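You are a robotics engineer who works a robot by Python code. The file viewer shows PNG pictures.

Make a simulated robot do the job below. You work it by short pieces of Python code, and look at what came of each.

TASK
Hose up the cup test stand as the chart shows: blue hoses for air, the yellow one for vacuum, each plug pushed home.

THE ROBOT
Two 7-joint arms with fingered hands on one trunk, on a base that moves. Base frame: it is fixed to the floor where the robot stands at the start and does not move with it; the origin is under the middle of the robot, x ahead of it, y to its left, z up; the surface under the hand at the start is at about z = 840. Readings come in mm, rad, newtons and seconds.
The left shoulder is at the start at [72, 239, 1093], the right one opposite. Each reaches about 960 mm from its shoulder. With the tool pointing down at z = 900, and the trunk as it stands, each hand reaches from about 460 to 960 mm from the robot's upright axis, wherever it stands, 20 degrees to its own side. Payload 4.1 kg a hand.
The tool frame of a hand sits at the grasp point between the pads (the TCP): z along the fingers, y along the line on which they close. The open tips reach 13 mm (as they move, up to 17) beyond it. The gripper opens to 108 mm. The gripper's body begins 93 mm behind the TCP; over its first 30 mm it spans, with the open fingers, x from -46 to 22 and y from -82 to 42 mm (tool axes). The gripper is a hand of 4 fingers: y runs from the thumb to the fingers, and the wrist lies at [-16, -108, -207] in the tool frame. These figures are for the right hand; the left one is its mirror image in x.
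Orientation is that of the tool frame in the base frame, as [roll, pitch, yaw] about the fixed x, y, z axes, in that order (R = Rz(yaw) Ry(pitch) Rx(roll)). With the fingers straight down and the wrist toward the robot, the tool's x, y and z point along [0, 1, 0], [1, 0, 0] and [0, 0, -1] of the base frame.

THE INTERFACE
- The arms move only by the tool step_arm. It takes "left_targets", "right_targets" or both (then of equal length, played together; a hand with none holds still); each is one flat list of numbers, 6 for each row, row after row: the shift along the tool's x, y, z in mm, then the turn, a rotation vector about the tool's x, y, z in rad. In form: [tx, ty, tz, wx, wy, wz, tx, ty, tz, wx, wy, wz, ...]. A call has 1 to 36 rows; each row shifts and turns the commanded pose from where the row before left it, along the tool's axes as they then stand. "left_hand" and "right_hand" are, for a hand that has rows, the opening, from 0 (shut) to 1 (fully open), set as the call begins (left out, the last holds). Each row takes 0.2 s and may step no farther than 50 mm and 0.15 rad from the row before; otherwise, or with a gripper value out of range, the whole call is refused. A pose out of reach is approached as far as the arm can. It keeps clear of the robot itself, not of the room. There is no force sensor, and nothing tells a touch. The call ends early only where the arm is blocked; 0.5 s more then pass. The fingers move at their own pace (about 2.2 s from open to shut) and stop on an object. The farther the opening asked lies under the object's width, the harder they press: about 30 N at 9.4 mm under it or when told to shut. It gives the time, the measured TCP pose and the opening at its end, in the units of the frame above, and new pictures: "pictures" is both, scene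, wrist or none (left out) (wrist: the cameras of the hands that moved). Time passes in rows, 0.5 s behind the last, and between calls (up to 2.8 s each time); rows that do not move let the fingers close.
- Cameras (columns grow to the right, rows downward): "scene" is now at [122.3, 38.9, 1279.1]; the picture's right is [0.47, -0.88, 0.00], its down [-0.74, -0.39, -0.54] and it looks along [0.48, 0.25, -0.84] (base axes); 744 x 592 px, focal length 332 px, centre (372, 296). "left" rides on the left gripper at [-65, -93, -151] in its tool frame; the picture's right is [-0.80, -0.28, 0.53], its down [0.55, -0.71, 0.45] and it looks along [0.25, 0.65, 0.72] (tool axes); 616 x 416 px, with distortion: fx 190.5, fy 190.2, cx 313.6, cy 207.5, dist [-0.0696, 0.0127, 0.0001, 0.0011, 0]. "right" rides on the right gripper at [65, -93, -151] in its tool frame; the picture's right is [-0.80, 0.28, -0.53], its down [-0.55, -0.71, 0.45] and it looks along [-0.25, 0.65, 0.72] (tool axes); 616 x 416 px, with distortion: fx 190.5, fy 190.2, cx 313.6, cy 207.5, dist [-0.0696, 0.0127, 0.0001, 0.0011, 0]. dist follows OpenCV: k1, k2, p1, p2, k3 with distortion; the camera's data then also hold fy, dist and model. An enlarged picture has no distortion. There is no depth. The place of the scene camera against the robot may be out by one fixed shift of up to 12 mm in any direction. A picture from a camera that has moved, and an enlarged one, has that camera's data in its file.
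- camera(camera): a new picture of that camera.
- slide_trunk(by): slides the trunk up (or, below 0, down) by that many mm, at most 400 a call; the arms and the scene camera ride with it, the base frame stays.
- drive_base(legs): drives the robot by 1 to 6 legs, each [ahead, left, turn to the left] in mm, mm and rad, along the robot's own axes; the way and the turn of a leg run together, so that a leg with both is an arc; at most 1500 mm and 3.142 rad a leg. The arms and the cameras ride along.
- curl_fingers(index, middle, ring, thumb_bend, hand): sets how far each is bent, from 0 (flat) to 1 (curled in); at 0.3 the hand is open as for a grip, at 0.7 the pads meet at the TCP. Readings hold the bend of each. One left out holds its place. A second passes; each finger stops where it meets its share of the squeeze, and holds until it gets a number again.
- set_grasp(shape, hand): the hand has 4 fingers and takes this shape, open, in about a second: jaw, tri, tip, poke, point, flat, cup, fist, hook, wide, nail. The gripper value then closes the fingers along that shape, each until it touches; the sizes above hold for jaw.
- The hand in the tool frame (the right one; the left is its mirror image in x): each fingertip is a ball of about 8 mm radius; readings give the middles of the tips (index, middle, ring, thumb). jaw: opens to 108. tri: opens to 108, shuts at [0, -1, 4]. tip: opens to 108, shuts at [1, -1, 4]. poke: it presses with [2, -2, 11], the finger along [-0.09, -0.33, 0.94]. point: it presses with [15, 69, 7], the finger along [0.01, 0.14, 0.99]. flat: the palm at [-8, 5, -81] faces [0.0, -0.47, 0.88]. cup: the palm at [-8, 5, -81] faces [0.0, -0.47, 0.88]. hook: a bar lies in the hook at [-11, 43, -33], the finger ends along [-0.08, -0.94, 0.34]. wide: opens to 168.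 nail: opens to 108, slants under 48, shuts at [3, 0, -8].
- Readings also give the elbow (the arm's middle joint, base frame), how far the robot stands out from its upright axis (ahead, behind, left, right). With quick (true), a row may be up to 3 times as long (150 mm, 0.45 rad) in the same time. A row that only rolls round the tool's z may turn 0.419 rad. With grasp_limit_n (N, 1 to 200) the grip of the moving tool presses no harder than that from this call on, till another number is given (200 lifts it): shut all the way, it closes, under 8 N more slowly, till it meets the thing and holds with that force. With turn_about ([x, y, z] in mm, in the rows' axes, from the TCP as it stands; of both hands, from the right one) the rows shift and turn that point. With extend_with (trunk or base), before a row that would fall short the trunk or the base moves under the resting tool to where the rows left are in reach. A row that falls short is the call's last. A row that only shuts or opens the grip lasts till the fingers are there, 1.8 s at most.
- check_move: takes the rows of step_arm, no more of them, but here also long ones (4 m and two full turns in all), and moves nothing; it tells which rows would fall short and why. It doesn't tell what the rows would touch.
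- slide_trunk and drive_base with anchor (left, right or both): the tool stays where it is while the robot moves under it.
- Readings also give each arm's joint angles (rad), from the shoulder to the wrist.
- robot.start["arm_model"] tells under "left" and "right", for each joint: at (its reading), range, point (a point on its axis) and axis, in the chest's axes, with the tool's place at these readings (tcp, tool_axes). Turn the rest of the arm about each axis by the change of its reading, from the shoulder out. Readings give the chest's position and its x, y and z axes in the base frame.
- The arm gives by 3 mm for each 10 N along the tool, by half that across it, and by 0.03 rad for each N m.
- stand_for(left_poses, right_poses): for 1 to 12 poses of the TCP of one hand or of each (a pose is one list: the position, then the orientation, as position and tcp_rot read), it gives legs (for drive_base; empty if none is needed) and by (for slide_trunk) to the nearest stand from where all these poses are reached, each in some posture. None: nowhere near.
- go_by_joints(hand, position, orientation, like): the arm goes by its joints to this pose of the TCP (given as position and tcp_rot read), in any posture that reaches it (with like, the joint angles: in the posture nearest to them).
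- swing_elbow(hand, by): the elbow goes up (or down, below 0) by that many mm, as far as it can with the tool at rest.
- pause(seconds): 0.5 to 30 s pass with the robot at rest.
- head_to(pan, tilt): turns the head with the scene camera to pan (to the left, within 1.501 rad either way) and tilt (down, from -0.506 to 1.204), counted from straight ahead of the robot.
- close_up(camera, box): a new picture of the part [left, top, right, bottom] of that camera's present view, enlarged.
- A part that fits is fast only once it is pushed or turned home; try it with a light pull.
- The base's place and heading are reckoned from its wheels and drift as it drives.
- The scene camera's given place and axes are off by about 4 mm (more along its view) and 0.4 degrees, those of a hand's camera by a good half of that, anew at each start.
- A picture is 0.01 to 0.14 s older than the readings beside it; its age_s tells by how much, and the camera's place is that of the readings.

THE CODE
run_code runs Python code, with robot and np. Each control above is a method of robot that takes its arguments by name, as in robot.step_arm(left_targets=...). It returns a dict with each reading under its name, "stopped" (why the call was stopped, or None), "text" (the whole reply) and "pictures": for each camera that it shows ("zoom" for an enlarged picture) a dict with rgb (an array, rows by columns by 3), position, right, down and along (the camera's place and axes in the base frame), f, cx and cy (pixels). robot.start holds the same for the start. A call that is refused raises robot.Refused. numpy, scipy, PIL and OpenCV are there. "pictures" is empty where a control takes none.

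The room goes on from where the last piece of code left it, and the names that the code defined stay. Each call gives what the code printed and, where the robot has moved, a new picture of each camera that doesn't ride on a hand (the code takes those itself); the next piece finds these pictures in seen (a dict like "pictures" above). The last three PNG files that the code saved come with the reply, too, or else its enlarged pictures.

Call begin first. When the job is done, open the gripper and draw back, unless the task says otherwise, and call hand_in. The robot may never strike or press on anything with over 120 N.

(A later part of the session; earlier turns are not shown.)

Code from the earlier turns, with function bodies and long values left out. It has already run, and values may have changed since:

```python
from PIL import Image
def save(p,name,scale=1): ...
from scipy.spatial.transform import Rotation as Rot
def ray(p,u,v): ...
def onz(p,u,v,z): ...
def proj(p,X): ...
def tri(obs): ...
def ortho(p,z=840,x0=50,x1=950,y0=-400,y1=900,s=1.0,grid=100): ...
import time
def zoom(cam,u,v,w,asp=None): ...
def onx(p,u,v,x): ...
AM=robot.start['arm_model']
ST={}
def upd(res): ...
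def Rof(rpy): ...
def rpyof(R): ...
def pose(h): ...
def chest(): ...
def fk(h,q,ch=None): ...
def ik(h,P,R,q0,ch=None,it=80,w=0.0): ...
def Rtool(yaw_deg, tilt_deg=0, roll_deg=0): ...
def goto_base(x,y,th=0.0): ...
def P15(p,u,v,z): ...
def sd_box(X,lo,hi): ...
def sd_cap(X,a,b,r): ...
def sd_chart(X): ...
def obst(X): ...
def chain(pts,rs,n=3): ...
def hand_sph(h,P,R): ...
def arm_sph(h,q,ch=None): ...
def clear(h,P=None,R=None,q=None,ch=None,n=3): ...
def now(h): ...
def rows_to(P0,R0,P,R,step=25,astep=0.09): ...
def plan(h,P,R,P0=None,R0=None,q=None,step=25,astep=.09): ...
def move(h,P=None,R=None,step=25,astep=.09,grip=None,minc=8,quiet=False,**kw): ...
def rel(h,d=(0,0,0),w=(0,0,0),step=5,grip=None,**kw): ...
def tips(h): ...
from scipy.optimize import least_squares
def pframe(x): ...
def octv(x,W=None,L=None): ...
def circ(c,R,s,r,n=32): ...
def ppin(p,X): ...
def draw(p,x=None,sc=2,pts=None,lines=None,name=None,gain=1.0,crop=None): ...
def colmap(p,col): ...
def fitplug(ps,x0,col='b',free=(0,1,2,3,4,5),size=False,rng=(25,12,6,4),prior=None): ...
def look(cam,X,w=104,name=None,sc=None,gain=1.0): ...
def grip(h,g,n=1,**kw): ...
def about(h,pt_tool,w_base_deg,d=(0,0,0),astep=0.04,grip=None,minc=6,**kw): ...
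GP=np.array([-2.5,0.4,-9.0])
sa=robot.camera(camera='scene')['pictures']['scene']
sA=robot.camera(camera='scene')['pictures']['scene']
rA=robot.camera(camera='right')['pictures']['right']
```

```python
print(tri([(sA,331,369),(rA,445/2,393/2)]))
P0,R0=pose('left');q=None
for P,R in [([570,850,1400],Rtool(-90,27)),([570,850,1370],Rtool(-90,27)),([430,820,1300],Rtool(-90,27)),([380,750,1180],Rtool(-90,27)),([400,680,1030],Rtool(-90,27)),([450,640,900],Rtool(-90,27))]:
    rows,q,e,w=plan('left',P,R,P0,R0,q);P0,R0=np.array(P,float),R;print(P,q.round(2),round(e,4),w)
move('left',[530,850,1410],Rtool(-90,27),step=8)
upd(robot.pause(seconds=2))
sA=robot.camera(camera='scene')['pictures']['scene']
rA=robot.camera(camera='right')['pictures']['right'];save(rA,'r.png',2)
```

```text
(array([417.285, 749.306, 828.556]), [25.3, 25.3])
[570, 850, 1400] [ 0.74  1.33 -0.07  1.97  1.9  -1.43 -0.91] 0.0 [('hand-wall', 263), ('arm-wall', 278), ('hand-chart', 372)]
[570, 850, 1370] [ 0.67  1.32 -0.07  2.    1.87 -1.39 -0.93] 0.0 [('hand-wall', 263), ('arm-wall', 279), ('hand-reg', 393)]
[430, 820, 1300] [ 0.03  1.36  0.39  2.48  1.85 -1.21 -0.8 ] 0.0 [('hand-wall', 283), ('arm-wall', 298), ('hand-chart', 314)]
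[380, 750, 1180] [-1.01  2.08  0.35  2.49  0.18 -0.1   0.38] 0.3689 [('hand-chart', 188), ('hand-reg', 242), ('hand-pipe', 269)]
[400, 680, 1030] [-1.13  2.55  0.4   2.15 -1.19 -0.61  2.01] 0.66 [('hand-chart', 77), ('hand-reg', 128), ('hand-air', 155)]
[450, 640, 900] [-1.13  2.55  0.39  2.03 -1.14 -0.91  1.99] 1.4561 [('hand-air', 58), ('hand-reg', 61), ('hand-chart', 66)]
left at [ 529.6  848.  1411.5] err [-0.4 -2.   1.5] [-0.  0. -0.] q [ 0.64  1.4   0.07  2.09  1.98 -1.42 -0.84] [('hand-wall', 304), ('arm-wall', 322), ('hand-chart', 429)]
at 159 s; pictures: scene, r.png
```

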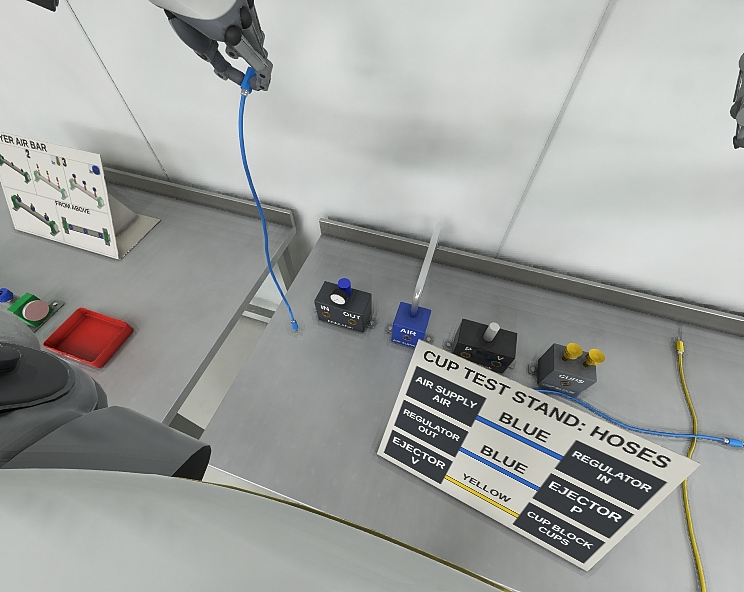

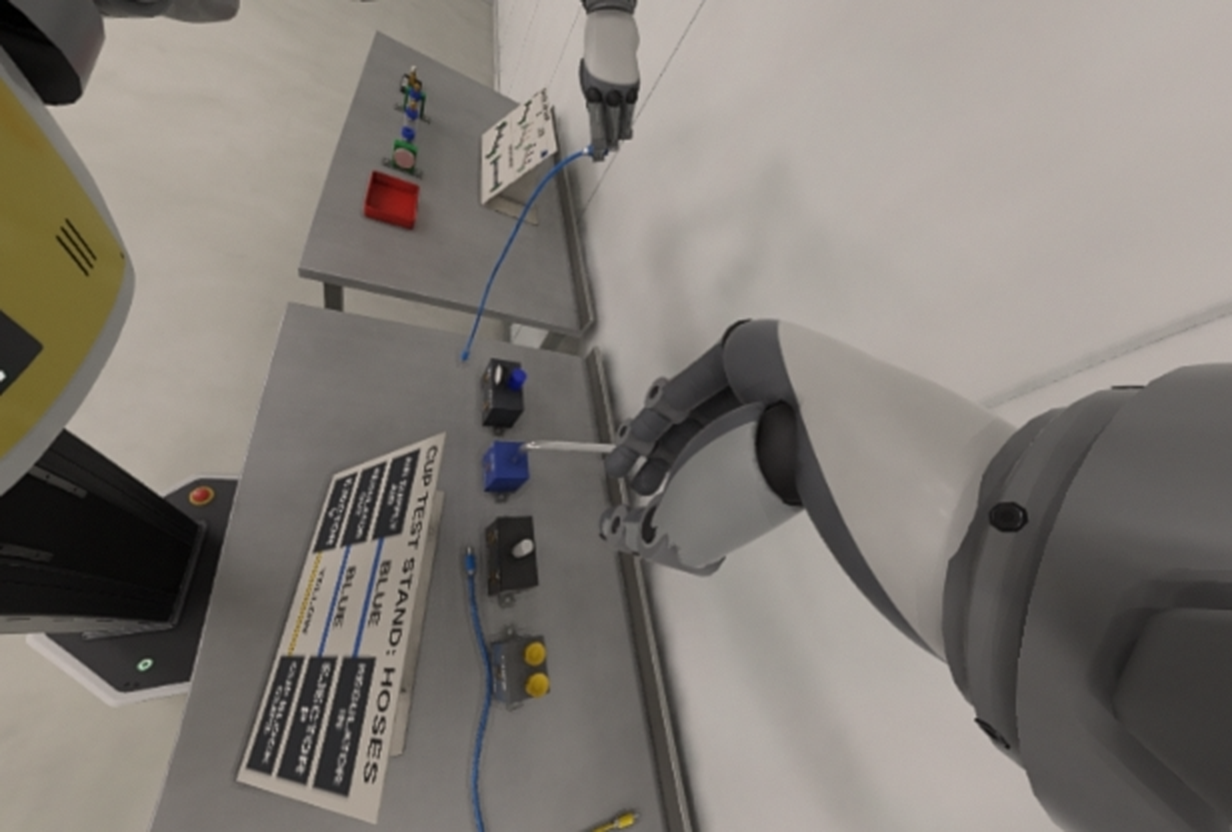

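```python
print(tri([(sA,295,328),(rA,465/2,359/2)]))
upd(robot.drive_base(legs=[[-150,0,0]],anchor='left'));print(ST['robot x, y, heading'],pose('left')[0])
move('left',[530,825,1410],Rtool(-90,27),step=8)
upd(robot.pause(seconds=2))
move('left',[520,825,1365],Rtool(-90,27),step=8)
ims=[robot.camera(camera='scene')['pictures']['scene']['rgb']]
move('left',[420,800,1310],Rtool(-90,27),step=10)
ims.append(robot.camera(camera='scene')['pictures']['scene']['rgb'])
Image.fromarray(np.hstack(ims)).save('a.png')
rA=robot.camera(camera='right')['pictures']['right'];save(rA,'r.png',2)
```

```text
(array([480.057, 883.094, 808.455]), [1.1, 1.1])
[-163.0, 497.9, -0.005] [ 532.1  850.3 1411.4]
left at [ 531.3  824.1 1410.6] err [ 1.3 -0.9  0.6] [ 0.2 -0.1  0.2] q [ 1.05  1.1  -0.29  1.66  1.73 -1.52 -0.97] [('hand-wall', 302), ('arm-wall', 324), ('hand-chart', 415)]
left at [ 520.   827.4 1364.2] err [ 0.   2.4 -0.8] [-0.1  0.2 -0.3] q [ 0.93  1.11 -0.27  1.74  1.72 -1.46 -0.99] [('hand-wall', 313), ('arm-wall', 333), ('hand-chart', 379)]
left at [ 419.8  796.8 1308.7] err [-0.2 -3.2 -1.3] [-0.   0.1 -0.2] q [ 0.61  1.22 -0.14  2.16  1.7  -1.3  -0.81] [('hand-chart', 302), ('hand-reg', 343), ('hand-pipe', 366)]
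at 174 s; pictures: scene, a.png, r.png
```

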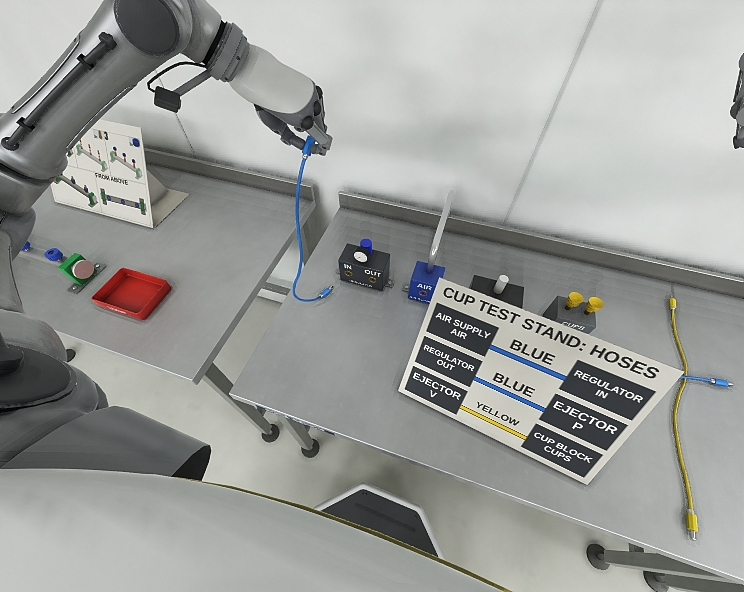

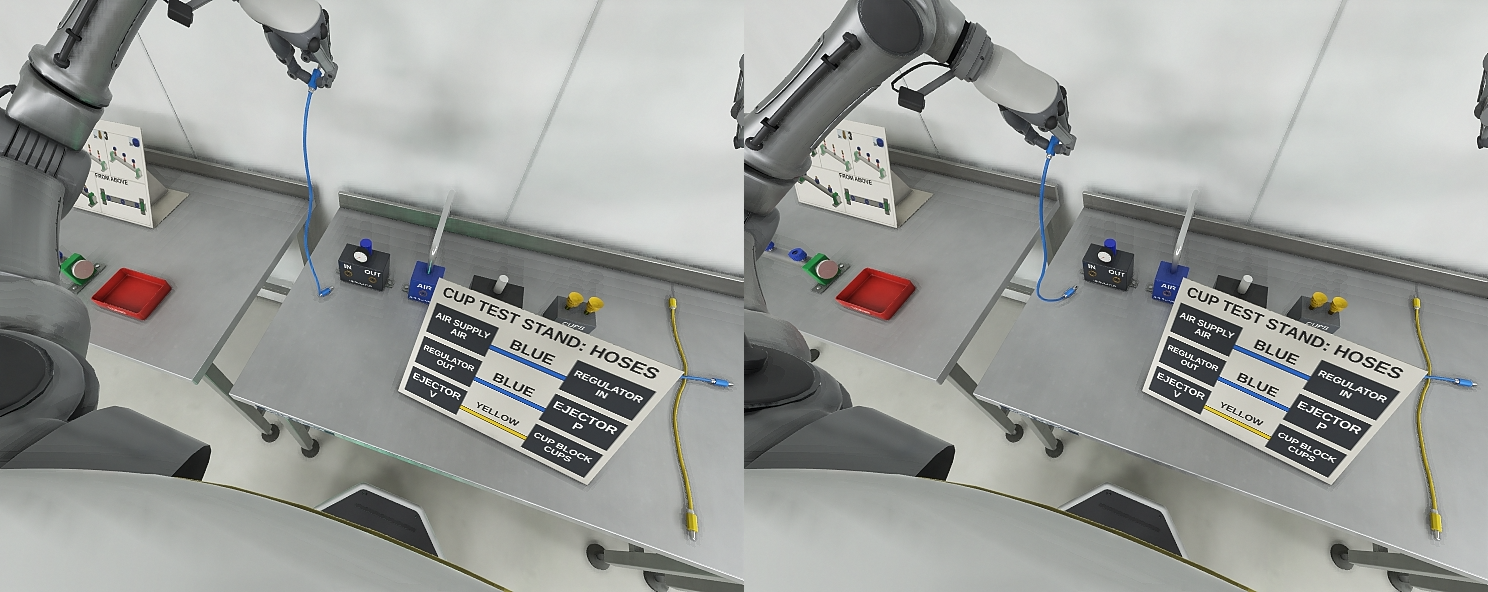

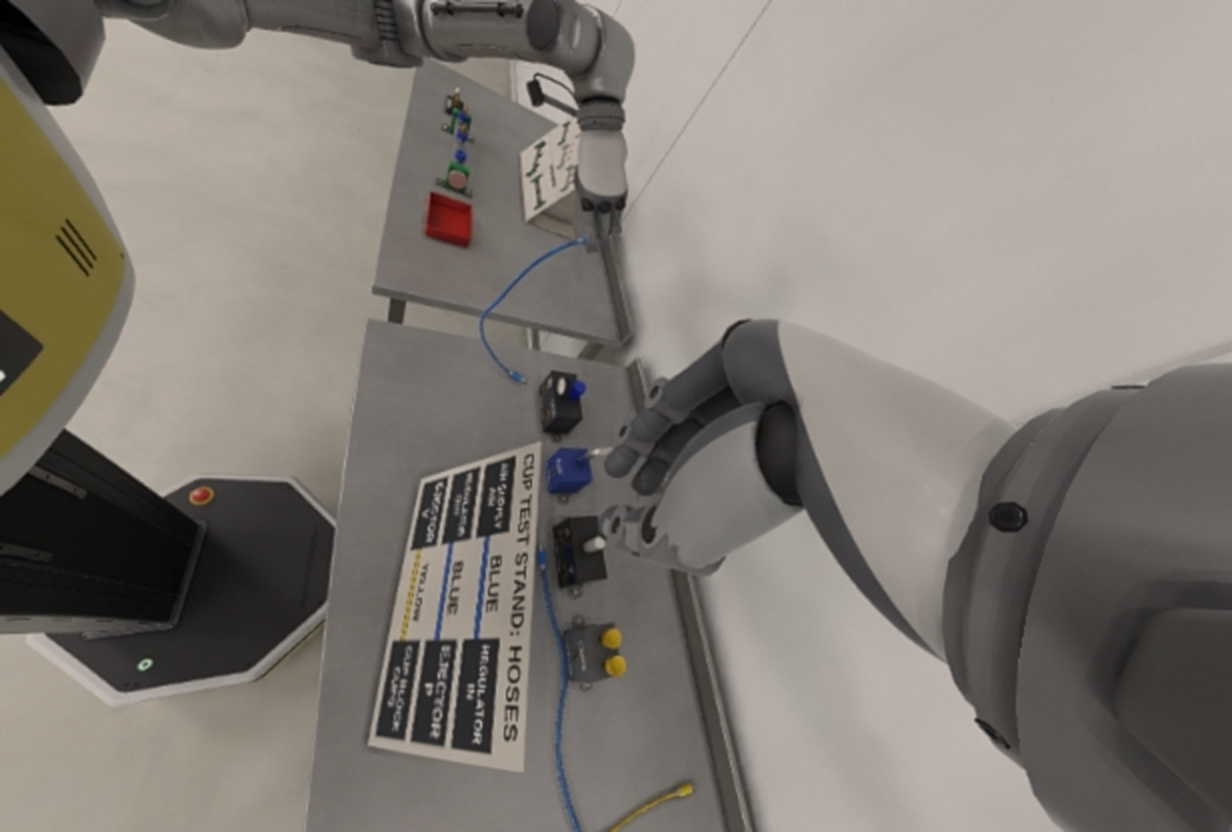

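```python
def snap(): return robot.camera(camera='scene')['pictures']['scene']
ims=[]
move('left',[400,720,1280],Rtool(-90,27),step=12)
upd(robot.slide_trunk(by=-110));ims.append(snap()['rgb'])
move('left',[410,660,1040],Rtool(-90,27),step=12);ims.append(snap()['rgb'])
move('left',[445,635,910],Rtool(-90,27),step=12)
Image.fromarray(np.hstack(ims)).save('a.png')
```

```text
left at [ 401.5  719.1 1281. ] err [ 1.5 -0.9  1. ] [ 0.  -0.3  0.4] q [ 0.65  1.12 -0.3   2.33  1.48 -1.26 -0.59] [('hand-chart', 230), ('hand-pipe', 316), ('hand-reg', 322)]
left at [ 411.3  659.4 1040.5] err [ 1.3 -0.6  0.5] [ 0.  -0.  -0.2] q [ 0.55  0.91 -0.56  2.27  1.09 -1.15 -0.6 ] [('hand-chart', 58), ('hand-reg', 130), ('hand-pipe', 140)]
left at [444.8 636.2 906.6] err [-0.2  1.2 -3.4] [ 0.  -0.  -0.2] q [ 0.47  0.74 -0.71  1.99  0.94 -0.98 -0.78] [('hand-chart', 62), ('hand-air', 63), ('hand-reg', 67)]
at 185 s; pictures: scene, a.png
```

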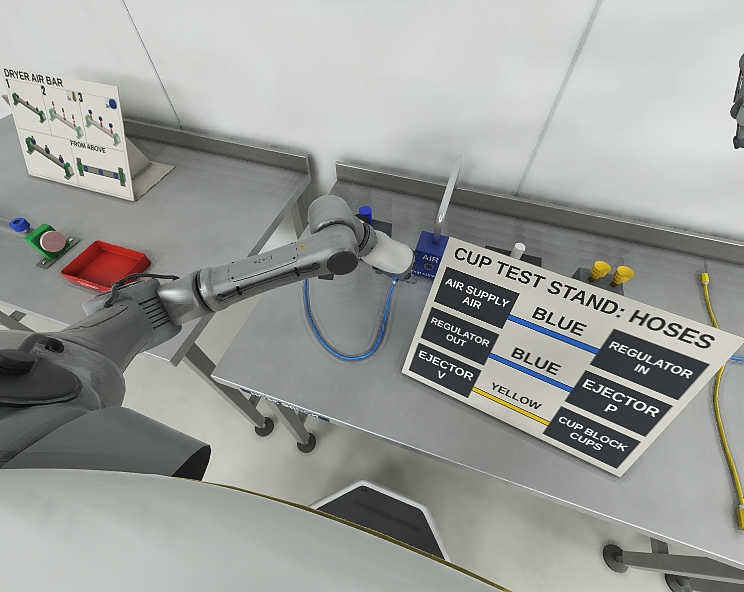

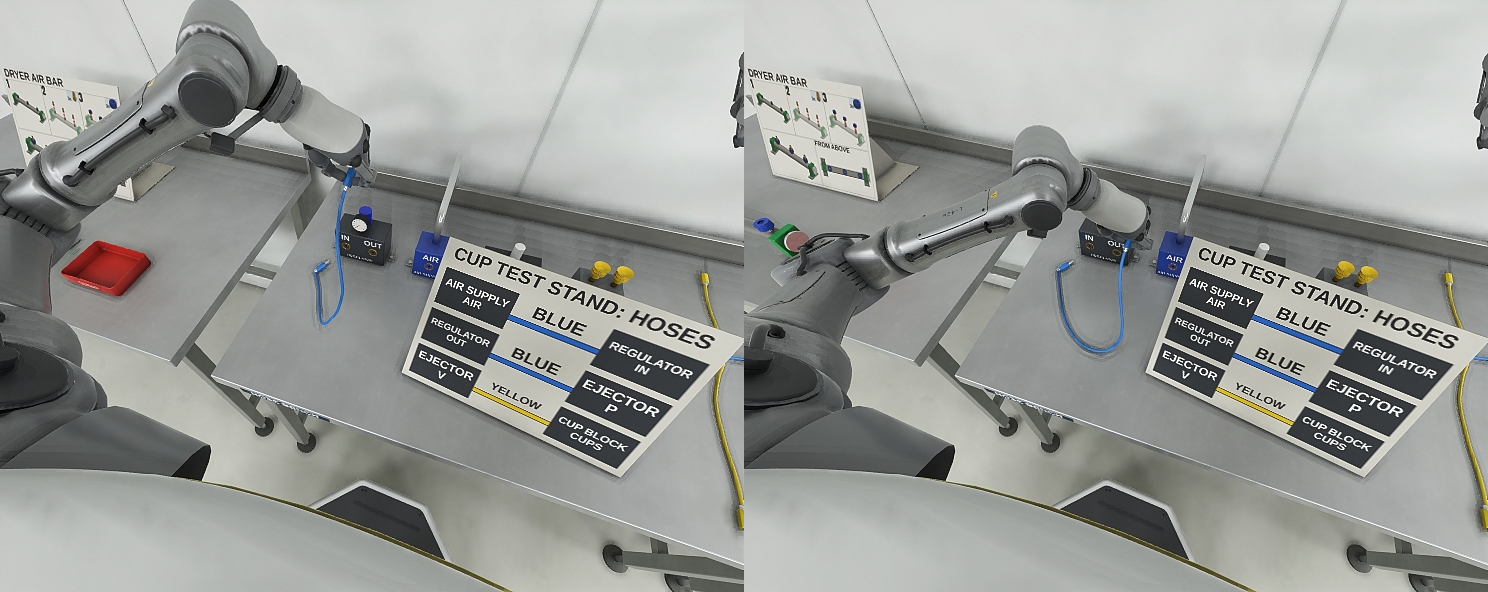

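```python
upd(robot.drive_base(legs=[[130,0,0]],anchor='left'));print(ST['robot x, y, heading'],pose('left')[0],now('left'))
CAM={}
for h in('left','right'):
    p=robot.camera(camera=h)['pictures'][h];P,R=pose(h)
    CAM[h]=(R.T@(p['position']-P),R.T@np.stack([p['right'],p['down'],p['along']],1))
print(CAM)
def other(h):return 'left' if h=='right' else 'right'
def seg_clear(a,b,S,r,skip=0):
    d=b-a;L=np.linalg.norm(d);d=d/L;t=np.clip((S-a)@d,skip,L)
    return (np.linalg.norm(S-a-t[:,None]*d,axis=1)-r).min()
def los_obst(a,b,skip=25):
    L=np.linalg.norm(b-a);X=a+(b-a)*np.linspace(skip/L,1,25)[:,None]
    return min(d.min() for k,d in obst(X).items())
rng=np.random.default_rng(0)
def find_obs(h,T,dirs,wP,wR,wq=None,dist=(170,380),N=3000,top=40,seeds=None,spread=0.12,minc=25,ch=None):
    w=other(h);WS,Wr=hand_sph(w,wP,wR)
    if wq is None: wq,_=ik(w,wP,wR,ST[w+'_joint angles'],ch)
    AS,Ar=arm_sph(w,wq,ch);OS=np.vstack([WS,AS]);Or=np.r_[Wr,Ar]
    cp,cR=CAM[h];c=[];T=np.array(T,float);d0=np.array(dirs,float);d0/=np.linalg.norm(d0)
    for i in range(N):
        d=d0+rng.normal(size=3)*spread;d/=np.linalg.norm(d);D=rng.uniform(*dist);C=T+d*D
        if d[0]>-0.03:continue
        if seg_clear(T,C,OS,Or)<5:continue
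        x=rng.uniform(-1.2,1.2);y=rng.uniform(-.8,.8);v=np.array([x,y,1.]);v/=np.linalg.norm(v)
        R1=Rot.align_vectors([-d],[v])[0].as_matrix();Rc=Rot.from_rotvec(d*rng.uniform(-np.pi,np.pi)).as_matrix()@R1
        R=Rc@cR.T;P=C-R@cp;S,r=hand_sph(h,P,R)
        S=np.vstack([S,P]);r=np.r_[r,18]
        if seg_clear(C,T,np.delete(S,[-3,-2],0),np.delete(r,[-3,-2]))<14:continue
        cl=min((dd-r).min() for dd in obst(S).values())
        if cl<minc:continue
        c2=(np.linalg.norm(S[:,None]-OS[None],axis=2)-r[:,None]-Or[None]).min()
        if c2<minc+10:continue
        if los_obst(T,C)<0.5:continue
        c.append((D/100+np.degrees(np.arccos(d@d0))/8-min(cl,50)/50,P,R,d,D,cl,c2))
    c.sort(key=lambda t:t[0]);out=[];lim=np.array(AM[h]['range'])
    seeds=seeds or [ST[h+'_joint angles']]
    for sc,P,R,d,D,cl,c2 in c[:top]:
        for s in seeds:
            q,e=ik(h,P,R,s,ch,it=40)
            if e>2e-3:continue
            m=np.minimum(q-lim[:,0],lim[:,1]-q).min()
            S,r=arm_sph(h,q,ch);ca=min((dd-r).min() for dd in obst(S).values());c3=(np.linalg.norm(S[:,None]-OS[None],axis=2)-r[:,None]-Or[None]).min()
            if m<.12 or ca<minc or c3<minc or q[3]<.4 or seg_clear(P+R@cp,T,S,r)<5:continue
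            out.append(dict(sc=sc-min(ca,60)/60,P=P,R=R,q=q,d=d,D=D,cl=(int(cl),int(c2),int(ca),int(c3))))
    out.sort(key=lambda o:o['sc']);print(len(c),'cands',len(out),'ok')
    for o in out[:5]:print(round(o['sc'],2),o['P'].round(),'z',o['R'][:,2].round(2),'y',o['R'][:,1].round(2),'q',o['q'].round(2),'d',o['d'].round(2),int(o['D']),o['cl'])
    return out
RA=Rtool(-89,27);TA=np.array([512,575,881.]);wP=TA-[34,0,0]-RA@GP
seedsR=[[1.3,.8,-.4,1.7,-1.5,1.5,-2.0],[1.3,.8,-.4,1.7,1.5,-1.5,0.5],[1.3,.8,-.4,1.7,-1.5,1.5,1.5],[1.3,.8,-.4,1.7,1.5,-1.5,-1.5]]
t=time.time()
o1=find_obs('right',TA,[-.3,-.8,.5],wP,RA,seeds=seedsR,N=6000)
o2=find_obs('right',TA,[-.08,-.35,.93],wP,RA,seeds=seedsR,N=6000,spread=.08);print(time.time()-t)
```

```text
[-32.4, 497.5, 0.004] [445.1 638.1 907.6] [('hand-chart', 63), ('hand-air', 63), ('hand-reg', 66)]
{'left': (array([ -67.556,  -93.815, -153.877]), array([[-0.796,  0.552,  0.25 ],
       [-0.284, -0.705,  0.65 ],
       [ 0.535,  0.446,  0.717]])), 'right': (array([  63.811,  -93.875, -151.565]), array([[-0.797, -0.549, -0.25 ],
       [ 0.282, -0.706,  0.65 ],
       [-0.534,  0.448,  0.718]]))}
121 cands 0 ok
474 cands 13 ok
1.41 [ 602.  415. 1054.] z [ 0.03 -0.18 -0.98] y [ 0.89  0.46 -0.06] q [ 1.1   0.74 -0.89  1.74 -2.27  1.4  -2.6 ] d [-0.08 -0.35  0.93] 339 (73, 176, 71, 237)
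1.52 [597. 426. 992.] z [-0.05 -0.26 -0.96] y [ 0.92  0.35 -0.15] q [ 1.11  0.65 -1.01  1.64 -2.35  1.45 -2.48] d [-0.06 -0.32  0.95] 271 (28, 128, 54, 175)
1.57 [439. 377. 991.] z [-0.57  0.16 -0.81] y [ 0.68 -0.47 -0.57] q [ 1.03  0.77 -1.01  1.79 -1.9   1.82 -1.52] d [-0.07 -0.4   0.91] 301 (50, 137, 51, 220)
1.59 [ 608.  401. 1033.] z [ 0.04 -0.49 -0.87] y [ 0.74  0.6  -0.31] q [ 1.08  0.63 -1.11  1.91  0.75 -1.62  0.49] d [-0.07 -0.37  0.93] 310 (57, 166, 40, 212)
1.61 [ 629.  445. 1074.] z [ 0.35 -0.49 -0.8 ] y [ 0.57  0.79 -0.24] q [ 1.13  0.59 -1.14  1.94  0.62 -1.53  0.25] d [-0.11 -0.33  0.94] 321 (89, 172, 53, 196)
11.18683934211731
at 189 s; pictures: scene
```

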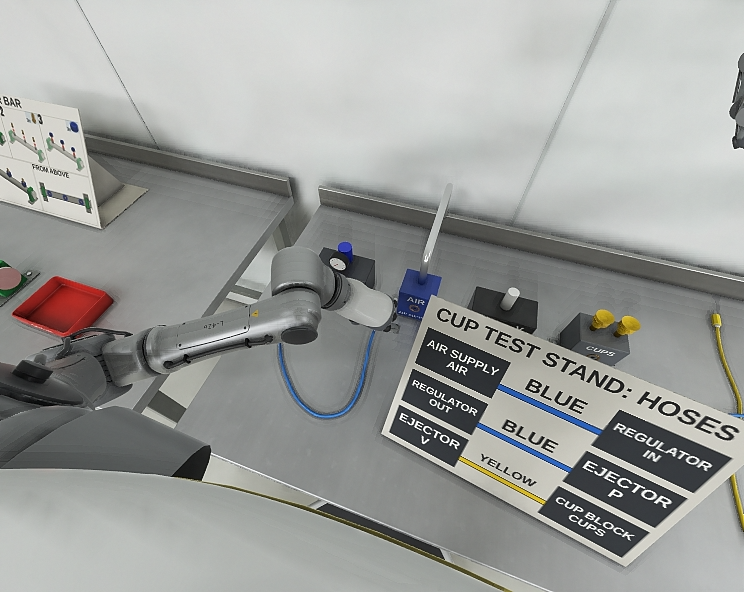

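```python
t=time.time()
o1=find_obs('right',TA,[-.2,-.8,.55],wP,RA,seeds=seedsR,N=20000,dist=(280,520),top=150,spread=.1);print(time.time()-t)
za=look('scene',[515,575,881],70,name='a.png')
zl=look('left',[515,575,881],200,name='b.png')
```

```text
2685 cands 1 ok
2.14 [ 546.  494. 1118.] z [ 0.74  0.64 -0.2 ] y [-0.6   0.76  0.23] q [ 1.01  1.06 -1.36  2.21  1.38  0.19 -1.45] d [-0.13 -0.79  0.6 ] 312 (56, 131, 35, 250)
26.14946150779724
at 189 s; pictures: a.png, b.png
```

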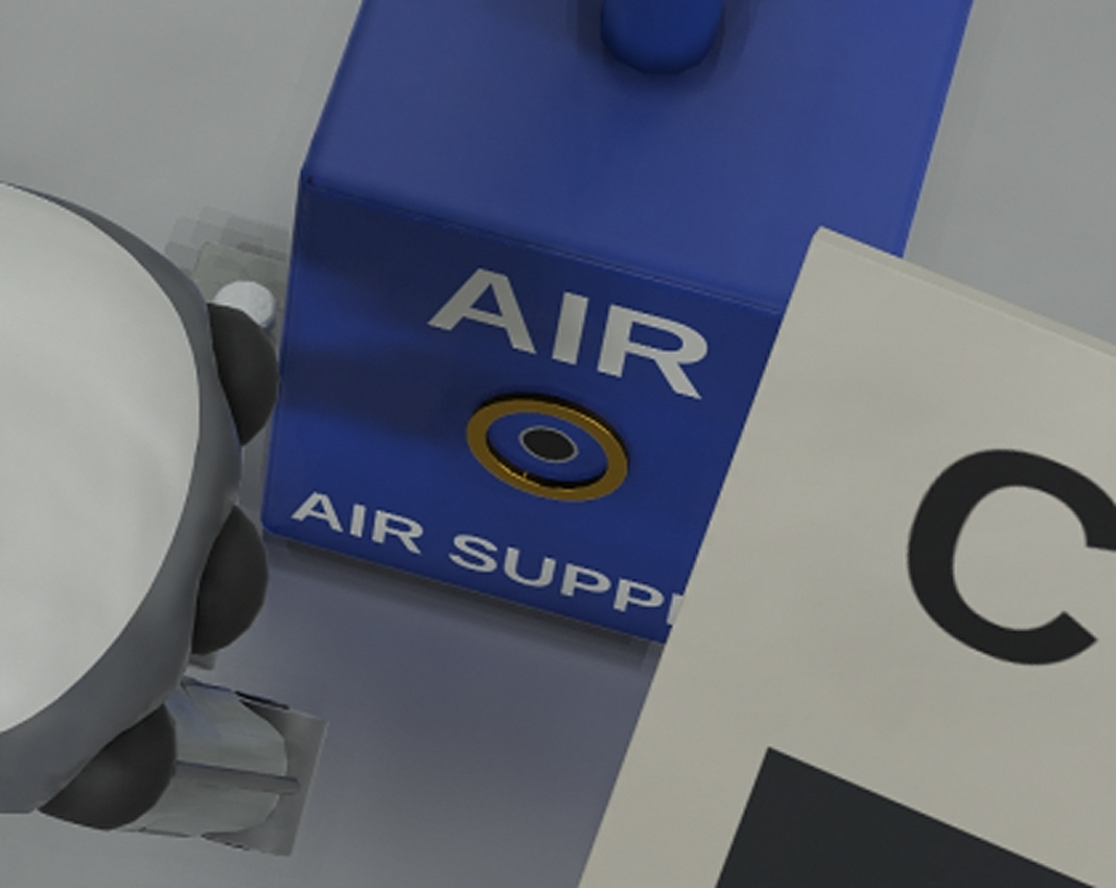

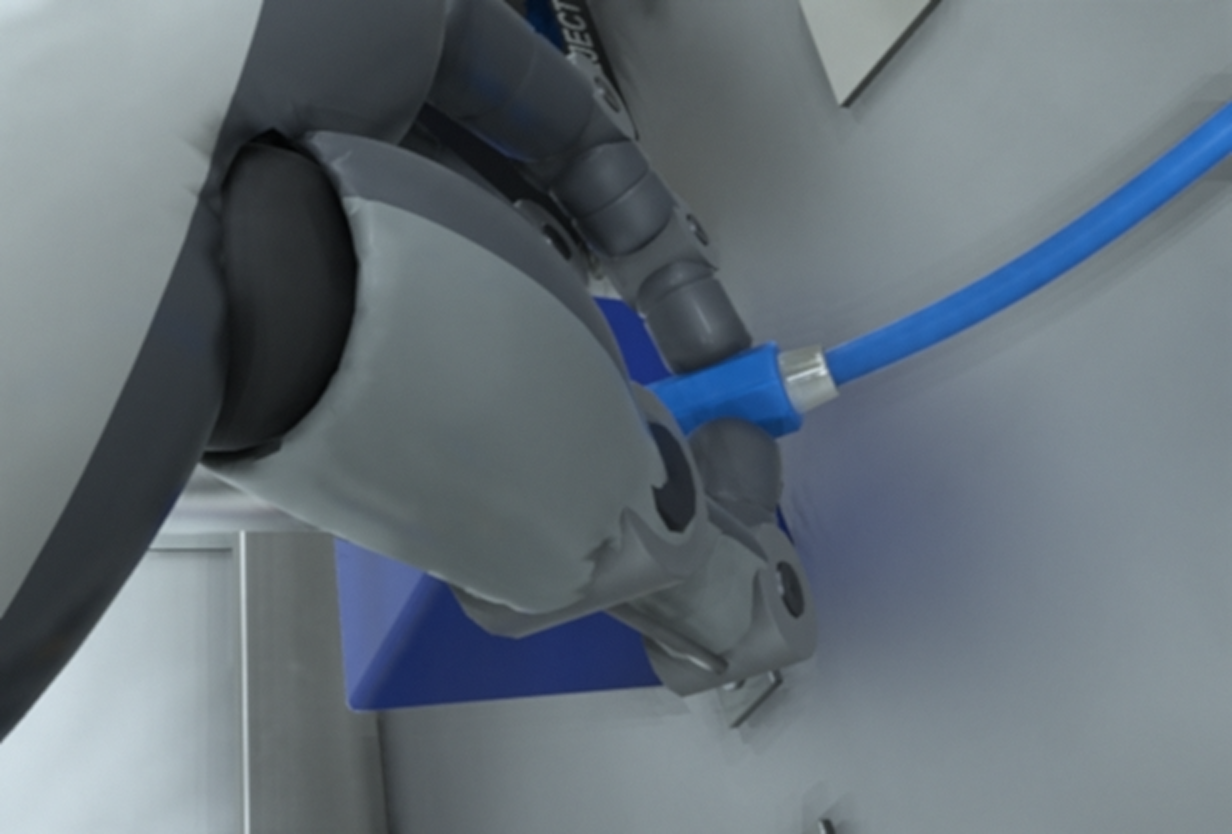

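```python
from scipy.optimize import minimize
print('AIR',onz(za,548/1.5,443/1.5,881),'chartTL',onz(za,820/1.5,228/1.5,1101))
def opt_obs(h,T,dirs,wP,wR,seeds,wq=None,ch=None,minc=35,wd=1.0,wa=1.0,Dmin=150):
    w=other(h);WS,Wr=hand_sph(w,wP,wR)
    if wq is None: wq,_=ik(w,wP,wR,ST[w+'_joint angles'],ch)
    AS,Ar=arm_sph(w,wq,ch);OS=np.vstack([WS,AS]);Or=np.r_[Wr,Ar]
    cp,cR=CAM[h];T=np.array(T,float);d0=np.array(dirs,float);d0/=np.linalg.norm(d0);lim=np.array(AM[h]['range'])
    hp=lambda v:np.maximum(v,0)
    def res(q,info=False):
        P,R,pts,axs=fk(h,q,ch);C=P+R@cp;Rc=R@cR;v=Rc.T@(T-C);D=np.linalg.norm(v);d=(C-T)/D
        S,r=hand_sph(h,P,R);S=np.vstack([P,S]);r=np.r_[18,r]
        A=np.array(chain([pts[1],pts[3]],[70,65],5)+chain([pts[3],pts[4],pts[5]],[65,58,55],4)+[np.r_[pts[5]+axs[5]*40,45],np.r_[pts[5]-axs[5]*40,45]])
        S2=np.vstack([S,A[:,:3]]);r2=np.r_[r,A[:,3]]
        cl=np.array([(dd-r2).min() for dd in obst(S2).values()])
        c2=(np.linalg.norm(S2[:,None]-OS[None],axis=2)-r2[:,None]-Or[None]).min()
        own=seg_clear(C,T,S[:-2],r[:-2]);lw=seg_clear(T,C,OS,Or);lo=los_obst(T,C,60)
        ax=np.arctan2(v[0],v[2]);ay=np.arctan2(v[1],v[2]);m=np.minimum(q-lim[:,0],lim[:,1]-q)
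        if info:return dict(P=P,R=R,q=q,d=d,D=D,cl=int(cl.min()),c2=int(c2),own=int(own),lw=int(lw),lo=int(lo),px=np.degrees([ax,ay]).round())
        return np.r_[(d-d0)*8*wa,wd*(D-Dmin)/200,hp(minc-cl)/4,hp(minc+15-c2)/4,hp(22-own)/3,hp(7-lw)/2,hp(3-lo),hp(abs(ax)-.85)*20,hp(abs(ay)-.65)*20,hp(.25-m)*20,hp(.6-q[3])*10,hp(.35-abs(q[5]))*5]
    out=[]
    for s in seeds:
        r=least_squares(res,np.clip(s,lim[:,0]+.05,lim[:,1]-.05),diff_step=None,max_nfev=60);o=res(r.x,True);o['cost']=r.cost;out.append(o)
    out.sort(key=lambda o:o['cost'])
    for o in out[:4]:print(round(o['cost'],2),o['P'].round(),'z',o['R'][:,2].round(2),'y',o['R'][:,1].round(2),'q',o['q'].round(2),'d',o['d'].round(2),int(o['D']),{k:o[k] for k in('cl','c2','own','lw','lo','px')})
    return out
t=time.time()
sd=[o1[0]['q'],o2[0]['q'],o2[2]['q'],o2[3]['q'],ST['right_joint angles'],[1.2,.9,-.8,2,-1.5,.8,1.2],[1.2,.9,-.8,2,-1.2,1.0,-2]]
O1=opt_obs('right',TA,[-.25,-.82,.5],wP,RA,sd)
O2=opt_obs('right',TA,[-.08,-.2,.97],wP,RA,sd);print(time.time()-t,ST['right_joint angles'])
```

```text
AIR [514.611 576.329 881.   ] chartTL [ 398.172  541.049 1101.   ]
0.15 [ 574.  509. 1019.] z [ 0.59  0.57 -0.57] y [-0.18  0.78  0.6 ] q [ 1.13  0.92 -1.57  2.02  1.83  0.34 -1.2 ] d [-0.24 -0.82  0.52] 255 {'cl': 34, 'c2': 93, 'own': 37, 'lw': 20, 'lo': 18, 'px': array([-40.,   2.])}
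1.08 [ 526.  383. 1124.] z [ 0.92  0.35 -0.18] y [-0.39  0.88 -0.27] q [ 0.57  1.15 -0.73  2.11 -1.7   0.34  1.22] d [-0.22 -0.81  0.54] 429 {'cl': 34, 'c2': 168, 'own': 37, 'lw': 20, 'lo': 17, 'px': array([-19., -26.])}
1.19 [413. 219. 935.] z [-0.53  0.3  -0.8 ] y [ 0.84  0.04 -0.54] q [ 0.7   1.32 -1.04  1.85 -1.63  1.02 -2.39] d [-0.21 -0.8   0.56] 430 {'cl': 34, 'c2': 282, 'own': 37, 'lw': 19, 'lo': 16, 'px': array([-49., -37.])}
1.26 [554. 289. 960.] z [ 0.06 -0.09 -0.99] y [0.87 0.49 0.01] q [ 0.76  1.05 -0.85  1.89 -2.26  1.02 -2.71] d [-0.23 -0.75  0.63] 353 {'cl': 34, 'c2': 226, 'own': 37, 'lw': 14, 'lo': 16, 'px': array([-45., -37.])}
0.08 [609. 453. 976.] z [ 0.01 -0.58 -0.81] y [ 0.75  0.55 -0.38] q [ 1.14  0.46 -1.28  1.72  0.71 -1.61  0.57] d [-0.08 -0.2   0.98] 230 {'cl': 35, 'c2': 87, 'own': 37, 'lw': 12, 'lo': 14, 'px': array([-41., -26.])}
0.1 [609. 482. 970.] z [ 0.02 -0.23 -0.97] y [ 0.88  0.47 -0.1 ] q [ 1.09  0.53 -1.01  1.56 -2.42  1.35 -2.56] d [-0.08 -0.2   0.98] 237 {'cl': 35, 'c2': 93, 'own': 37, 'lw': 12, 'lo': 14, 'px': array([-43.,   3.])}
0.12 [435. 447. 960.] z [-0.6   0.14 -0.79] y [ 0.66 -0.46 -0.59] q [ 1.11  0.6  -1.16  1.65 -1.88  1.76 -1.46] d [-0.08 -0.2   0.98] 247 {'cl': 34, 'c2': 62, 'own': 37, 'lw': 12, 'lo': 14, 'px': array([-36., -18.])}
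0.22 [474. 456. 978.] z [-0.66 -0.26 -0.71] y [ 0.62  0.35 -0.7 ] q [ 1.1   0.52 -1.04  1.4  -1.81  1.69 -2.58] d [-0.08 -0.2   0.98] 281 {'cl': 34, 'c2': 49, 'own': 37, 'lw': 12, 'lo': 14, 'px': array([ -9., -20.])}
10.54023289680481 [1.267, 1.028, -0.258, 1.925, -1.346, 1.761, -2.964]
at 189 s; pictures: none, as the robot has not moved
```

```python
def jpath(h,q1,n=25):
    q0=np.array(ST[h+'_joint angles']);w={};w2=999
    OP,OR_=pose(other(h));S1,r1=hand_sph(other(h),OP,OR_);S2,r2=arm_sph(other(h),ST[other(h)+'_joint angles']);OS=np.vstack([S1,S2]);Or=np.r_[r1,r2]
    for t in np.linspace(0,1,n):
        q=q0+(np.array(q1)-q0)*t;P,R,_,_=fk(h,q)
        for k,v in clear(h,P,R,q):w[k]=min(w.get(k,999),v)
        S,r=hand_sph(h,P,R);w2=min(w2,(np.linalg.norm(S[:,None]-OS[None],axis=2)-r[:,None]-Or[None]).min())
    return sorted(w.items(),key=lambda kv:kv[1])[:3],int(w2)
def gbj(h,P,R,like):
    res=upd(robot.go_by_joints(hand=h,position=[float(x) for x in P],orientation=[float(x) for x in rpyof(R)],like=[float(x) for x in like]))
    print(h,pose(h)[0],ST[h+'_joint angles'],now(h));return res
V1=O1[0]
Pup=V1['P']+[0,-80,330];rows,qup,e,w=plan('right',Pup,V1['R'],V1['P'],V1['R'],V1['q']);print(qup,e,w)
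print(jpath('right',qup))
O2=opt_obs('right',TA,[-.08,-.2,.97],wP,RA,[V1['q'],O2[0]['q']])
for o in O2:print(plan('right',o['P'],o['R'],V1['P'],V1['R'],V1['q'])[1:])
```

```text
[ 1.482  1.365 -1.175  2.205  2.128 -0.106 -0.883] 8.908545036924003e-05 [('arm-chart', 40), ('hand-chart', 48), ('hand-pipe', 55)]
([('arm-chart', 184), ('hand-wall', 227), ('hand-chart', 230)], 349)
0.06 [614. 447. 973.] z [ 0.04 -0.63 -0.78] y [ 0.77  0.52 -0.38] q [ 1.15  0.45 -1.33  1.7   0.66 -1.63  0.58] d [-0.08 -0.2   0.98] 217 {'cl': 34, 'c2': 75, 'own': 37, 'lw': 12, 'lo': 14, 'px': array([-44., -31.])}
0.5 [ 573.  652. 1049.] z [ 0.27  0.36 -0.89] y [-0.07  0.93  0.36] q [ 1.84  0.48 -2.02  1.78  2.22  0.22 -0.68] d [-0.13 -0.24  0.96] 262 {'cl': 34, 'c2': 67, 'own': 37, 'lw': 9, 'lo': 15, 'px': array([-49.,  37.])}
(array([ 2.371, -0.381, -2.546,  1.697,  2.842, -0.042,  0.229]), np.float64(0.7805517353576452), [('arm-chart', 0), ('hand-chart', 20), ('hand-pipe', 34)])
(array([ 1.767,  0.518, -1.862,  1.717,  2.642,  0.065, -1.162]), np.float64(6.693788982127938e-05), [('hand-pipe', 3), ('hand-chart', 46), ('arm-chart', 47)])
at 189 s; pictures: none, as the robot has not moved
```

```python
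def c_other(h,P,R,q):
    w=other(h);S1,r1=hand_sph(w,*pose(w));S2,r2=arm_sph(w,ST[w+'_joint angles']);OS=np.vstack([S1,S2]);Or=np.r_[r1,r2]
    A,ra=hand_sph(h,P,R);B,rb=arm_sph(h,q);S=np.vstack([A,B]);r=np.r_[ra,rb]
    return int((np.linalg.norm(S[:,None]-OS[None],axis=2)-r[:,None]-Or[None]).min())
def smove(h,P,R=None,chunk=80,achunk=0.35,minc=12,step=20,astep=.08,**kw):
    P0,R0=pose(h);P=np.array(P,float);R=R0 if R is None else R
    rv=Rot.from_matrix(R0.T@R).as_rotvec();n=max(1,int(np.ceil(max(np.linalg.norm(P-P0)/chunk,np.linalg.norm(rv)/achunk))))
    for i in range(1,n+1):
        Pi=P0+(P-P0)*i/n;Ri=R0@Rot.from_rotvec(rv*i/n).as_matrix()
        q,e=ik(h,Pi,Ri,ST[h+'_joint angles'])
        if c_other(h,Pi,Ri,q)<15:raise Exception('other arm near')
        move(h,Pi,Ri,step=step,astep=astep,minc=minc,quiet=(i<n),**kw)
        if np.linalg.norm(pose(h)[0]-Pi)>10:raise Exception(f'fell short {pose(h)[0]} {Pi} {ST[h+"_joint angles"]}')
V1=opt_obs('right',TA,[-.25,-.82,.5],wP,RA,[[0.76,1.05,-0.85,1.89,-2.26,1.02,-2.71]])[0]
V2=opt_obs('right',TA,[-.08,-.2,.97],wP,RA,[[1.09,0.53,-1.01,1.56,-2.42,1.35,-2.56]])[0]
print(plan('right',V2['P'],V2['R'],V1['P'],V1['R'],V1['q'])[1:])
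smove('right',V1['P']+[20,0,230],V1['R'])
print(plan('right',V1['P'],V1['R'])[1:],ST['right_elbow'],fk('right',V1['q'])[2][3])
```

```text
1.25 [557. 290. 961.] z [ 0.07 -0.09 -0.99] y [0.86 0.5  0.02] q [ 0.75  1.05 -0.85  1.89 -2.26  1.01 -2.72] d [-0.23 -0.75  0.63] 353 {'cl': 34, 'c2': 226, 'own': 37, 'lw': 14, 'lo': 16, 'px': array([-45., -37.])}
0.06 [622. 480. 962.] z [ 0.09 -0.29 -0.95] y [ 0.87  0.48 -0.06] q [ 1.1   0.52 -1.05  1.55 -2.51  1.33 -2.57] d [-0.08 -0.21  0.98] 217 {'cl': 34, 'c2': 75, 'own': 37, 'lw': 12, 'lo': 14, 'px': array([-48.,   0.])}
(array([ 1.063,  0.504, -0.995,  1.558, -2.538,  1.361, -2.607]), np.float64(1.7424467449657396e-05), [('hand-ej', -1), ('arm-chart', 13), ('hand-pipe', 34)])
right at [ 573.6  289.1 1191.9] err [-2.903 -0.637  0.823] [-0.2 -0.1 -0.2] q [ 0.96  1.03 -0.44  1.89 -1.98  1.51 -2.86] [('arm-chart', 133), ('hand-chart', 192), ('hand-wall', 217)]
(array([ 0.587,  0.93 , -0.594,  1.889, -2.309,  1.148, -2.88 ]), np.float64(5.483499108507698e-06), [('arm-chart', 6), ('hand-chart', 34), ('hand-cup', 34)]) [311.9, -16.2, 1254.7] [ 270.24   -34.02  1196.092]
at 195 s; pictures: scene
```

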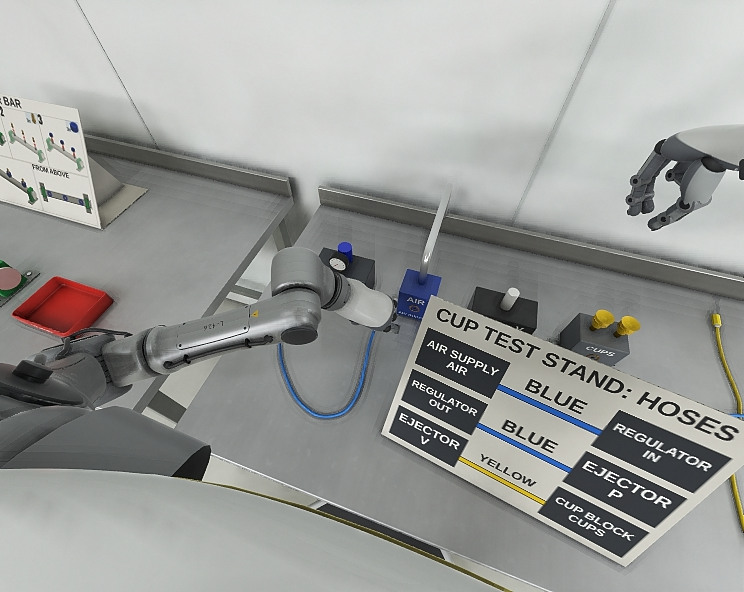

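```python
upd(robot.swing_elbow(hand='right',by=70));print(ST['right_elbow'],ST['right_joint angles'])
print(plan('right',V1['P']+[0,0,15],V1['R'])[1:])
smove('right',V1['P']+[0,0,15],V1['R'],chunk=55,minc=20)
print(ST['right_elbow'])
save(robot.camera(camera='right')['pictures']['right'],'r.png',2)
P,R=pose('left');zr=look('right',P+R@GP,104,name='a.png',gain=1.3)
```

```text
[299.4, -35.0, 1324.4] [1.133, 1.187, -0.745, 1.883, -1.854, 1.288, -2.78]
(array([ 0.81 ,  1.079, -0.893,  1.902, -2.235,  1.007, -2.688]), np.float64(5.915465284422132e-06), [('hand-cup', 36), ('hand-chart', 37), ('arm-chart', 44)])
right at [559.  290.4 977.6] err [2.497 0.663 1.523] [ 0.   0.1 -0.1] q [ 0.81  1.09 -0.88  1.91 -2.23  1.01 -2.69] [('hand-cup', 37), ('hand-chart', 40), ('arm-chart', 46)]
[275.5, -35.7, 1215.0]
at 201 s; pictures: scene, r.png, a.png
```

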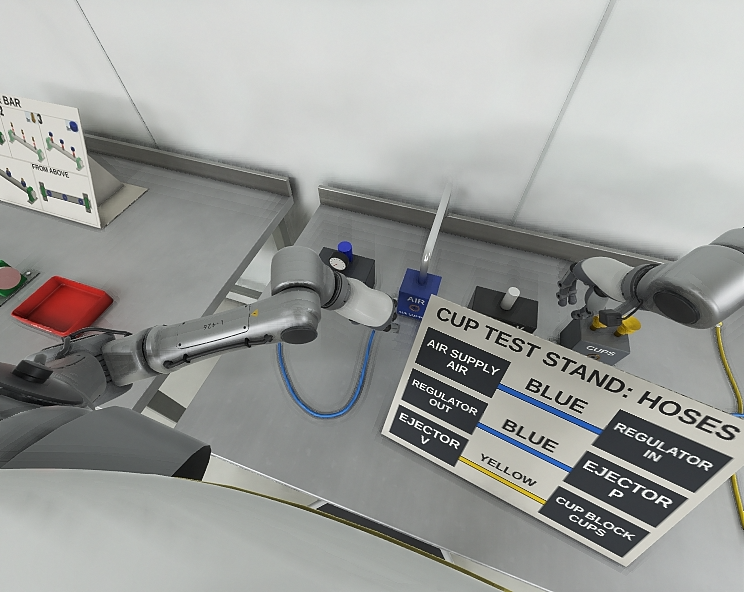

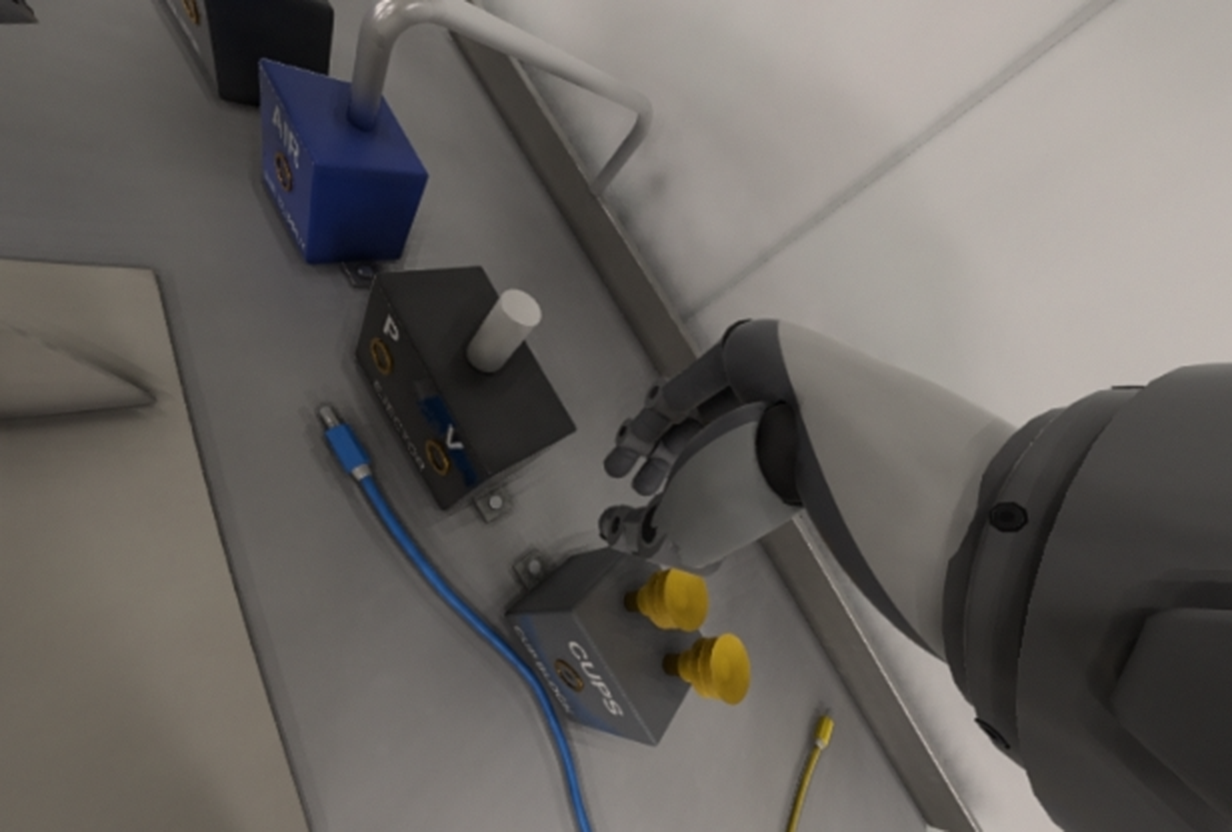

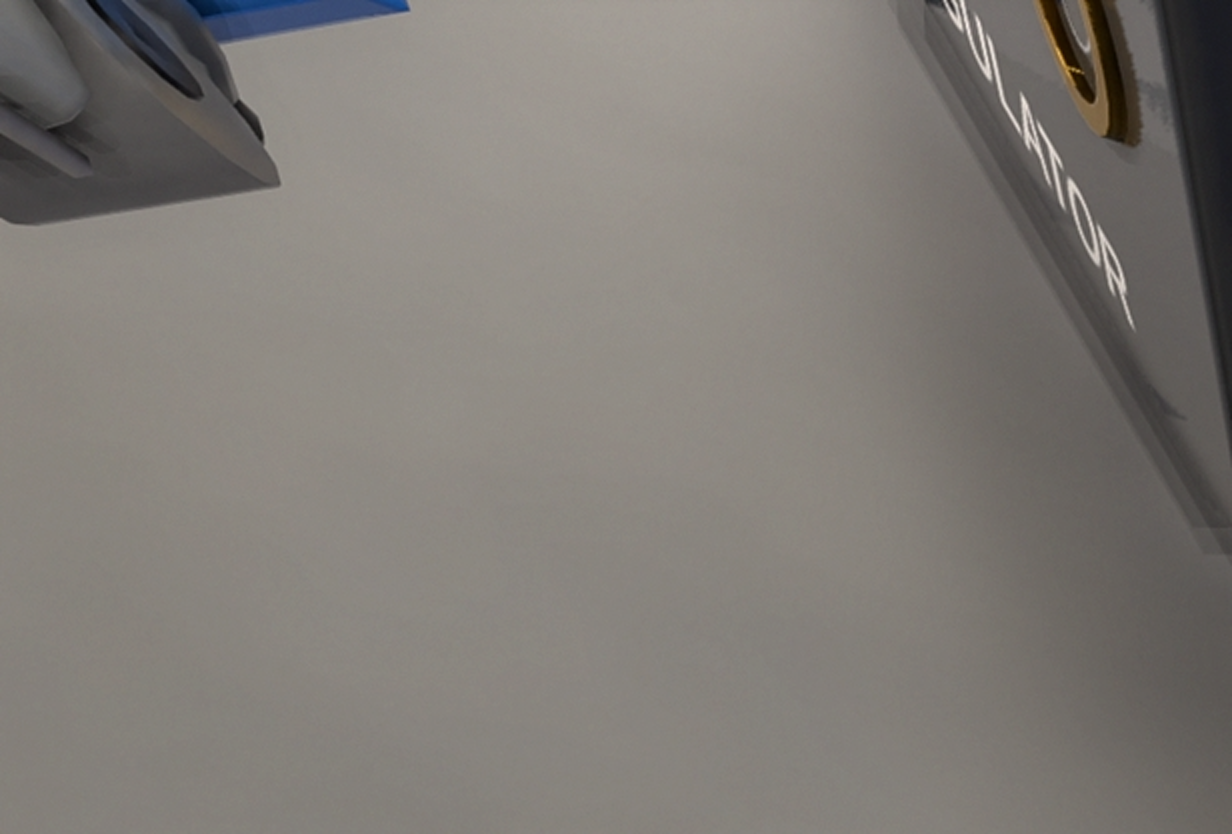

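```python
def gp(h='left',g=None):
    P,R=pose(h);return P+R@(GP if g is None else g)
def gmove(h,G,R,g=None,**kw): return move(h,np.array(G,float)-R@(GP if g is None else g),R,**kw)
GP=np.array([-3.0,0.2,-8.5])
gmove('left',[455,600,885],Rtool(-89,0),step=10,astep=.05)
gmove('left',[455,600,858],Rtool(-89,0),step=8)
grip('left',0.0,1,grasp_limit_n=7)
dz=848.3-gp()[2];rel('left',[0,0,dz],step=2.5);print(gp())
zr0=look('right',gp(),104,name='a.png',gain=1.3)
about('left',GP,[0,-31,0],d=[0,0,0.3]);print(gp(),now('left'))
grip('left',0.0,2,grasp_limit_n=25)
rel('left',[0,0,33],step=6);rel('left',[15,-24,0],step=6);print(gp(),ST['left_finger_gap'])
zr=look('right',gp()+[22,0,0],104,name='b.png',gain=1.3)
z1=look('left',gp(),name='c.png')
```

```text
left at [457.  602.8 877.5] err [-0.996  2.548  1.   ] [-0.3 -0.  -0.2] q [ 0.46  0.7  -0.74  2.06  1.17 -1.24 -0.54] [('hand-air', 19), ('hand-pipe', 40), ('hand-reg', 51)]
left at [457.4 596.8 849.4] err [-0.596 -3.452 -0.1  ] [ 0.4 -0.2  0.3] q [ 0.44  0.67 -0.78  2.01  1.12 -1.2  -0.56] [('hand-air', 18), ('arm-reg', 30), ('hand-pipe', 39)]
left gap 8.3 [-2.5, 13.0, -7.9] [-2.3, -12.3, -8.5] [457.5 596.8 849.5]
[455.681 597.783 849.59 ]
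[454.737 597.93  850.222] [('hand-air', 44), ('hand-chart', 66), ('hand-reg', 74)]
left gap 9.2 [-3.0, 11.7, -8.6] [-2.0, -11.1, -9.2] [463.3 598.  843.1]
[469.526 575.624 880.408] 9.2
at 215 s; pictures: scene, a.png, b.png, c.png
```

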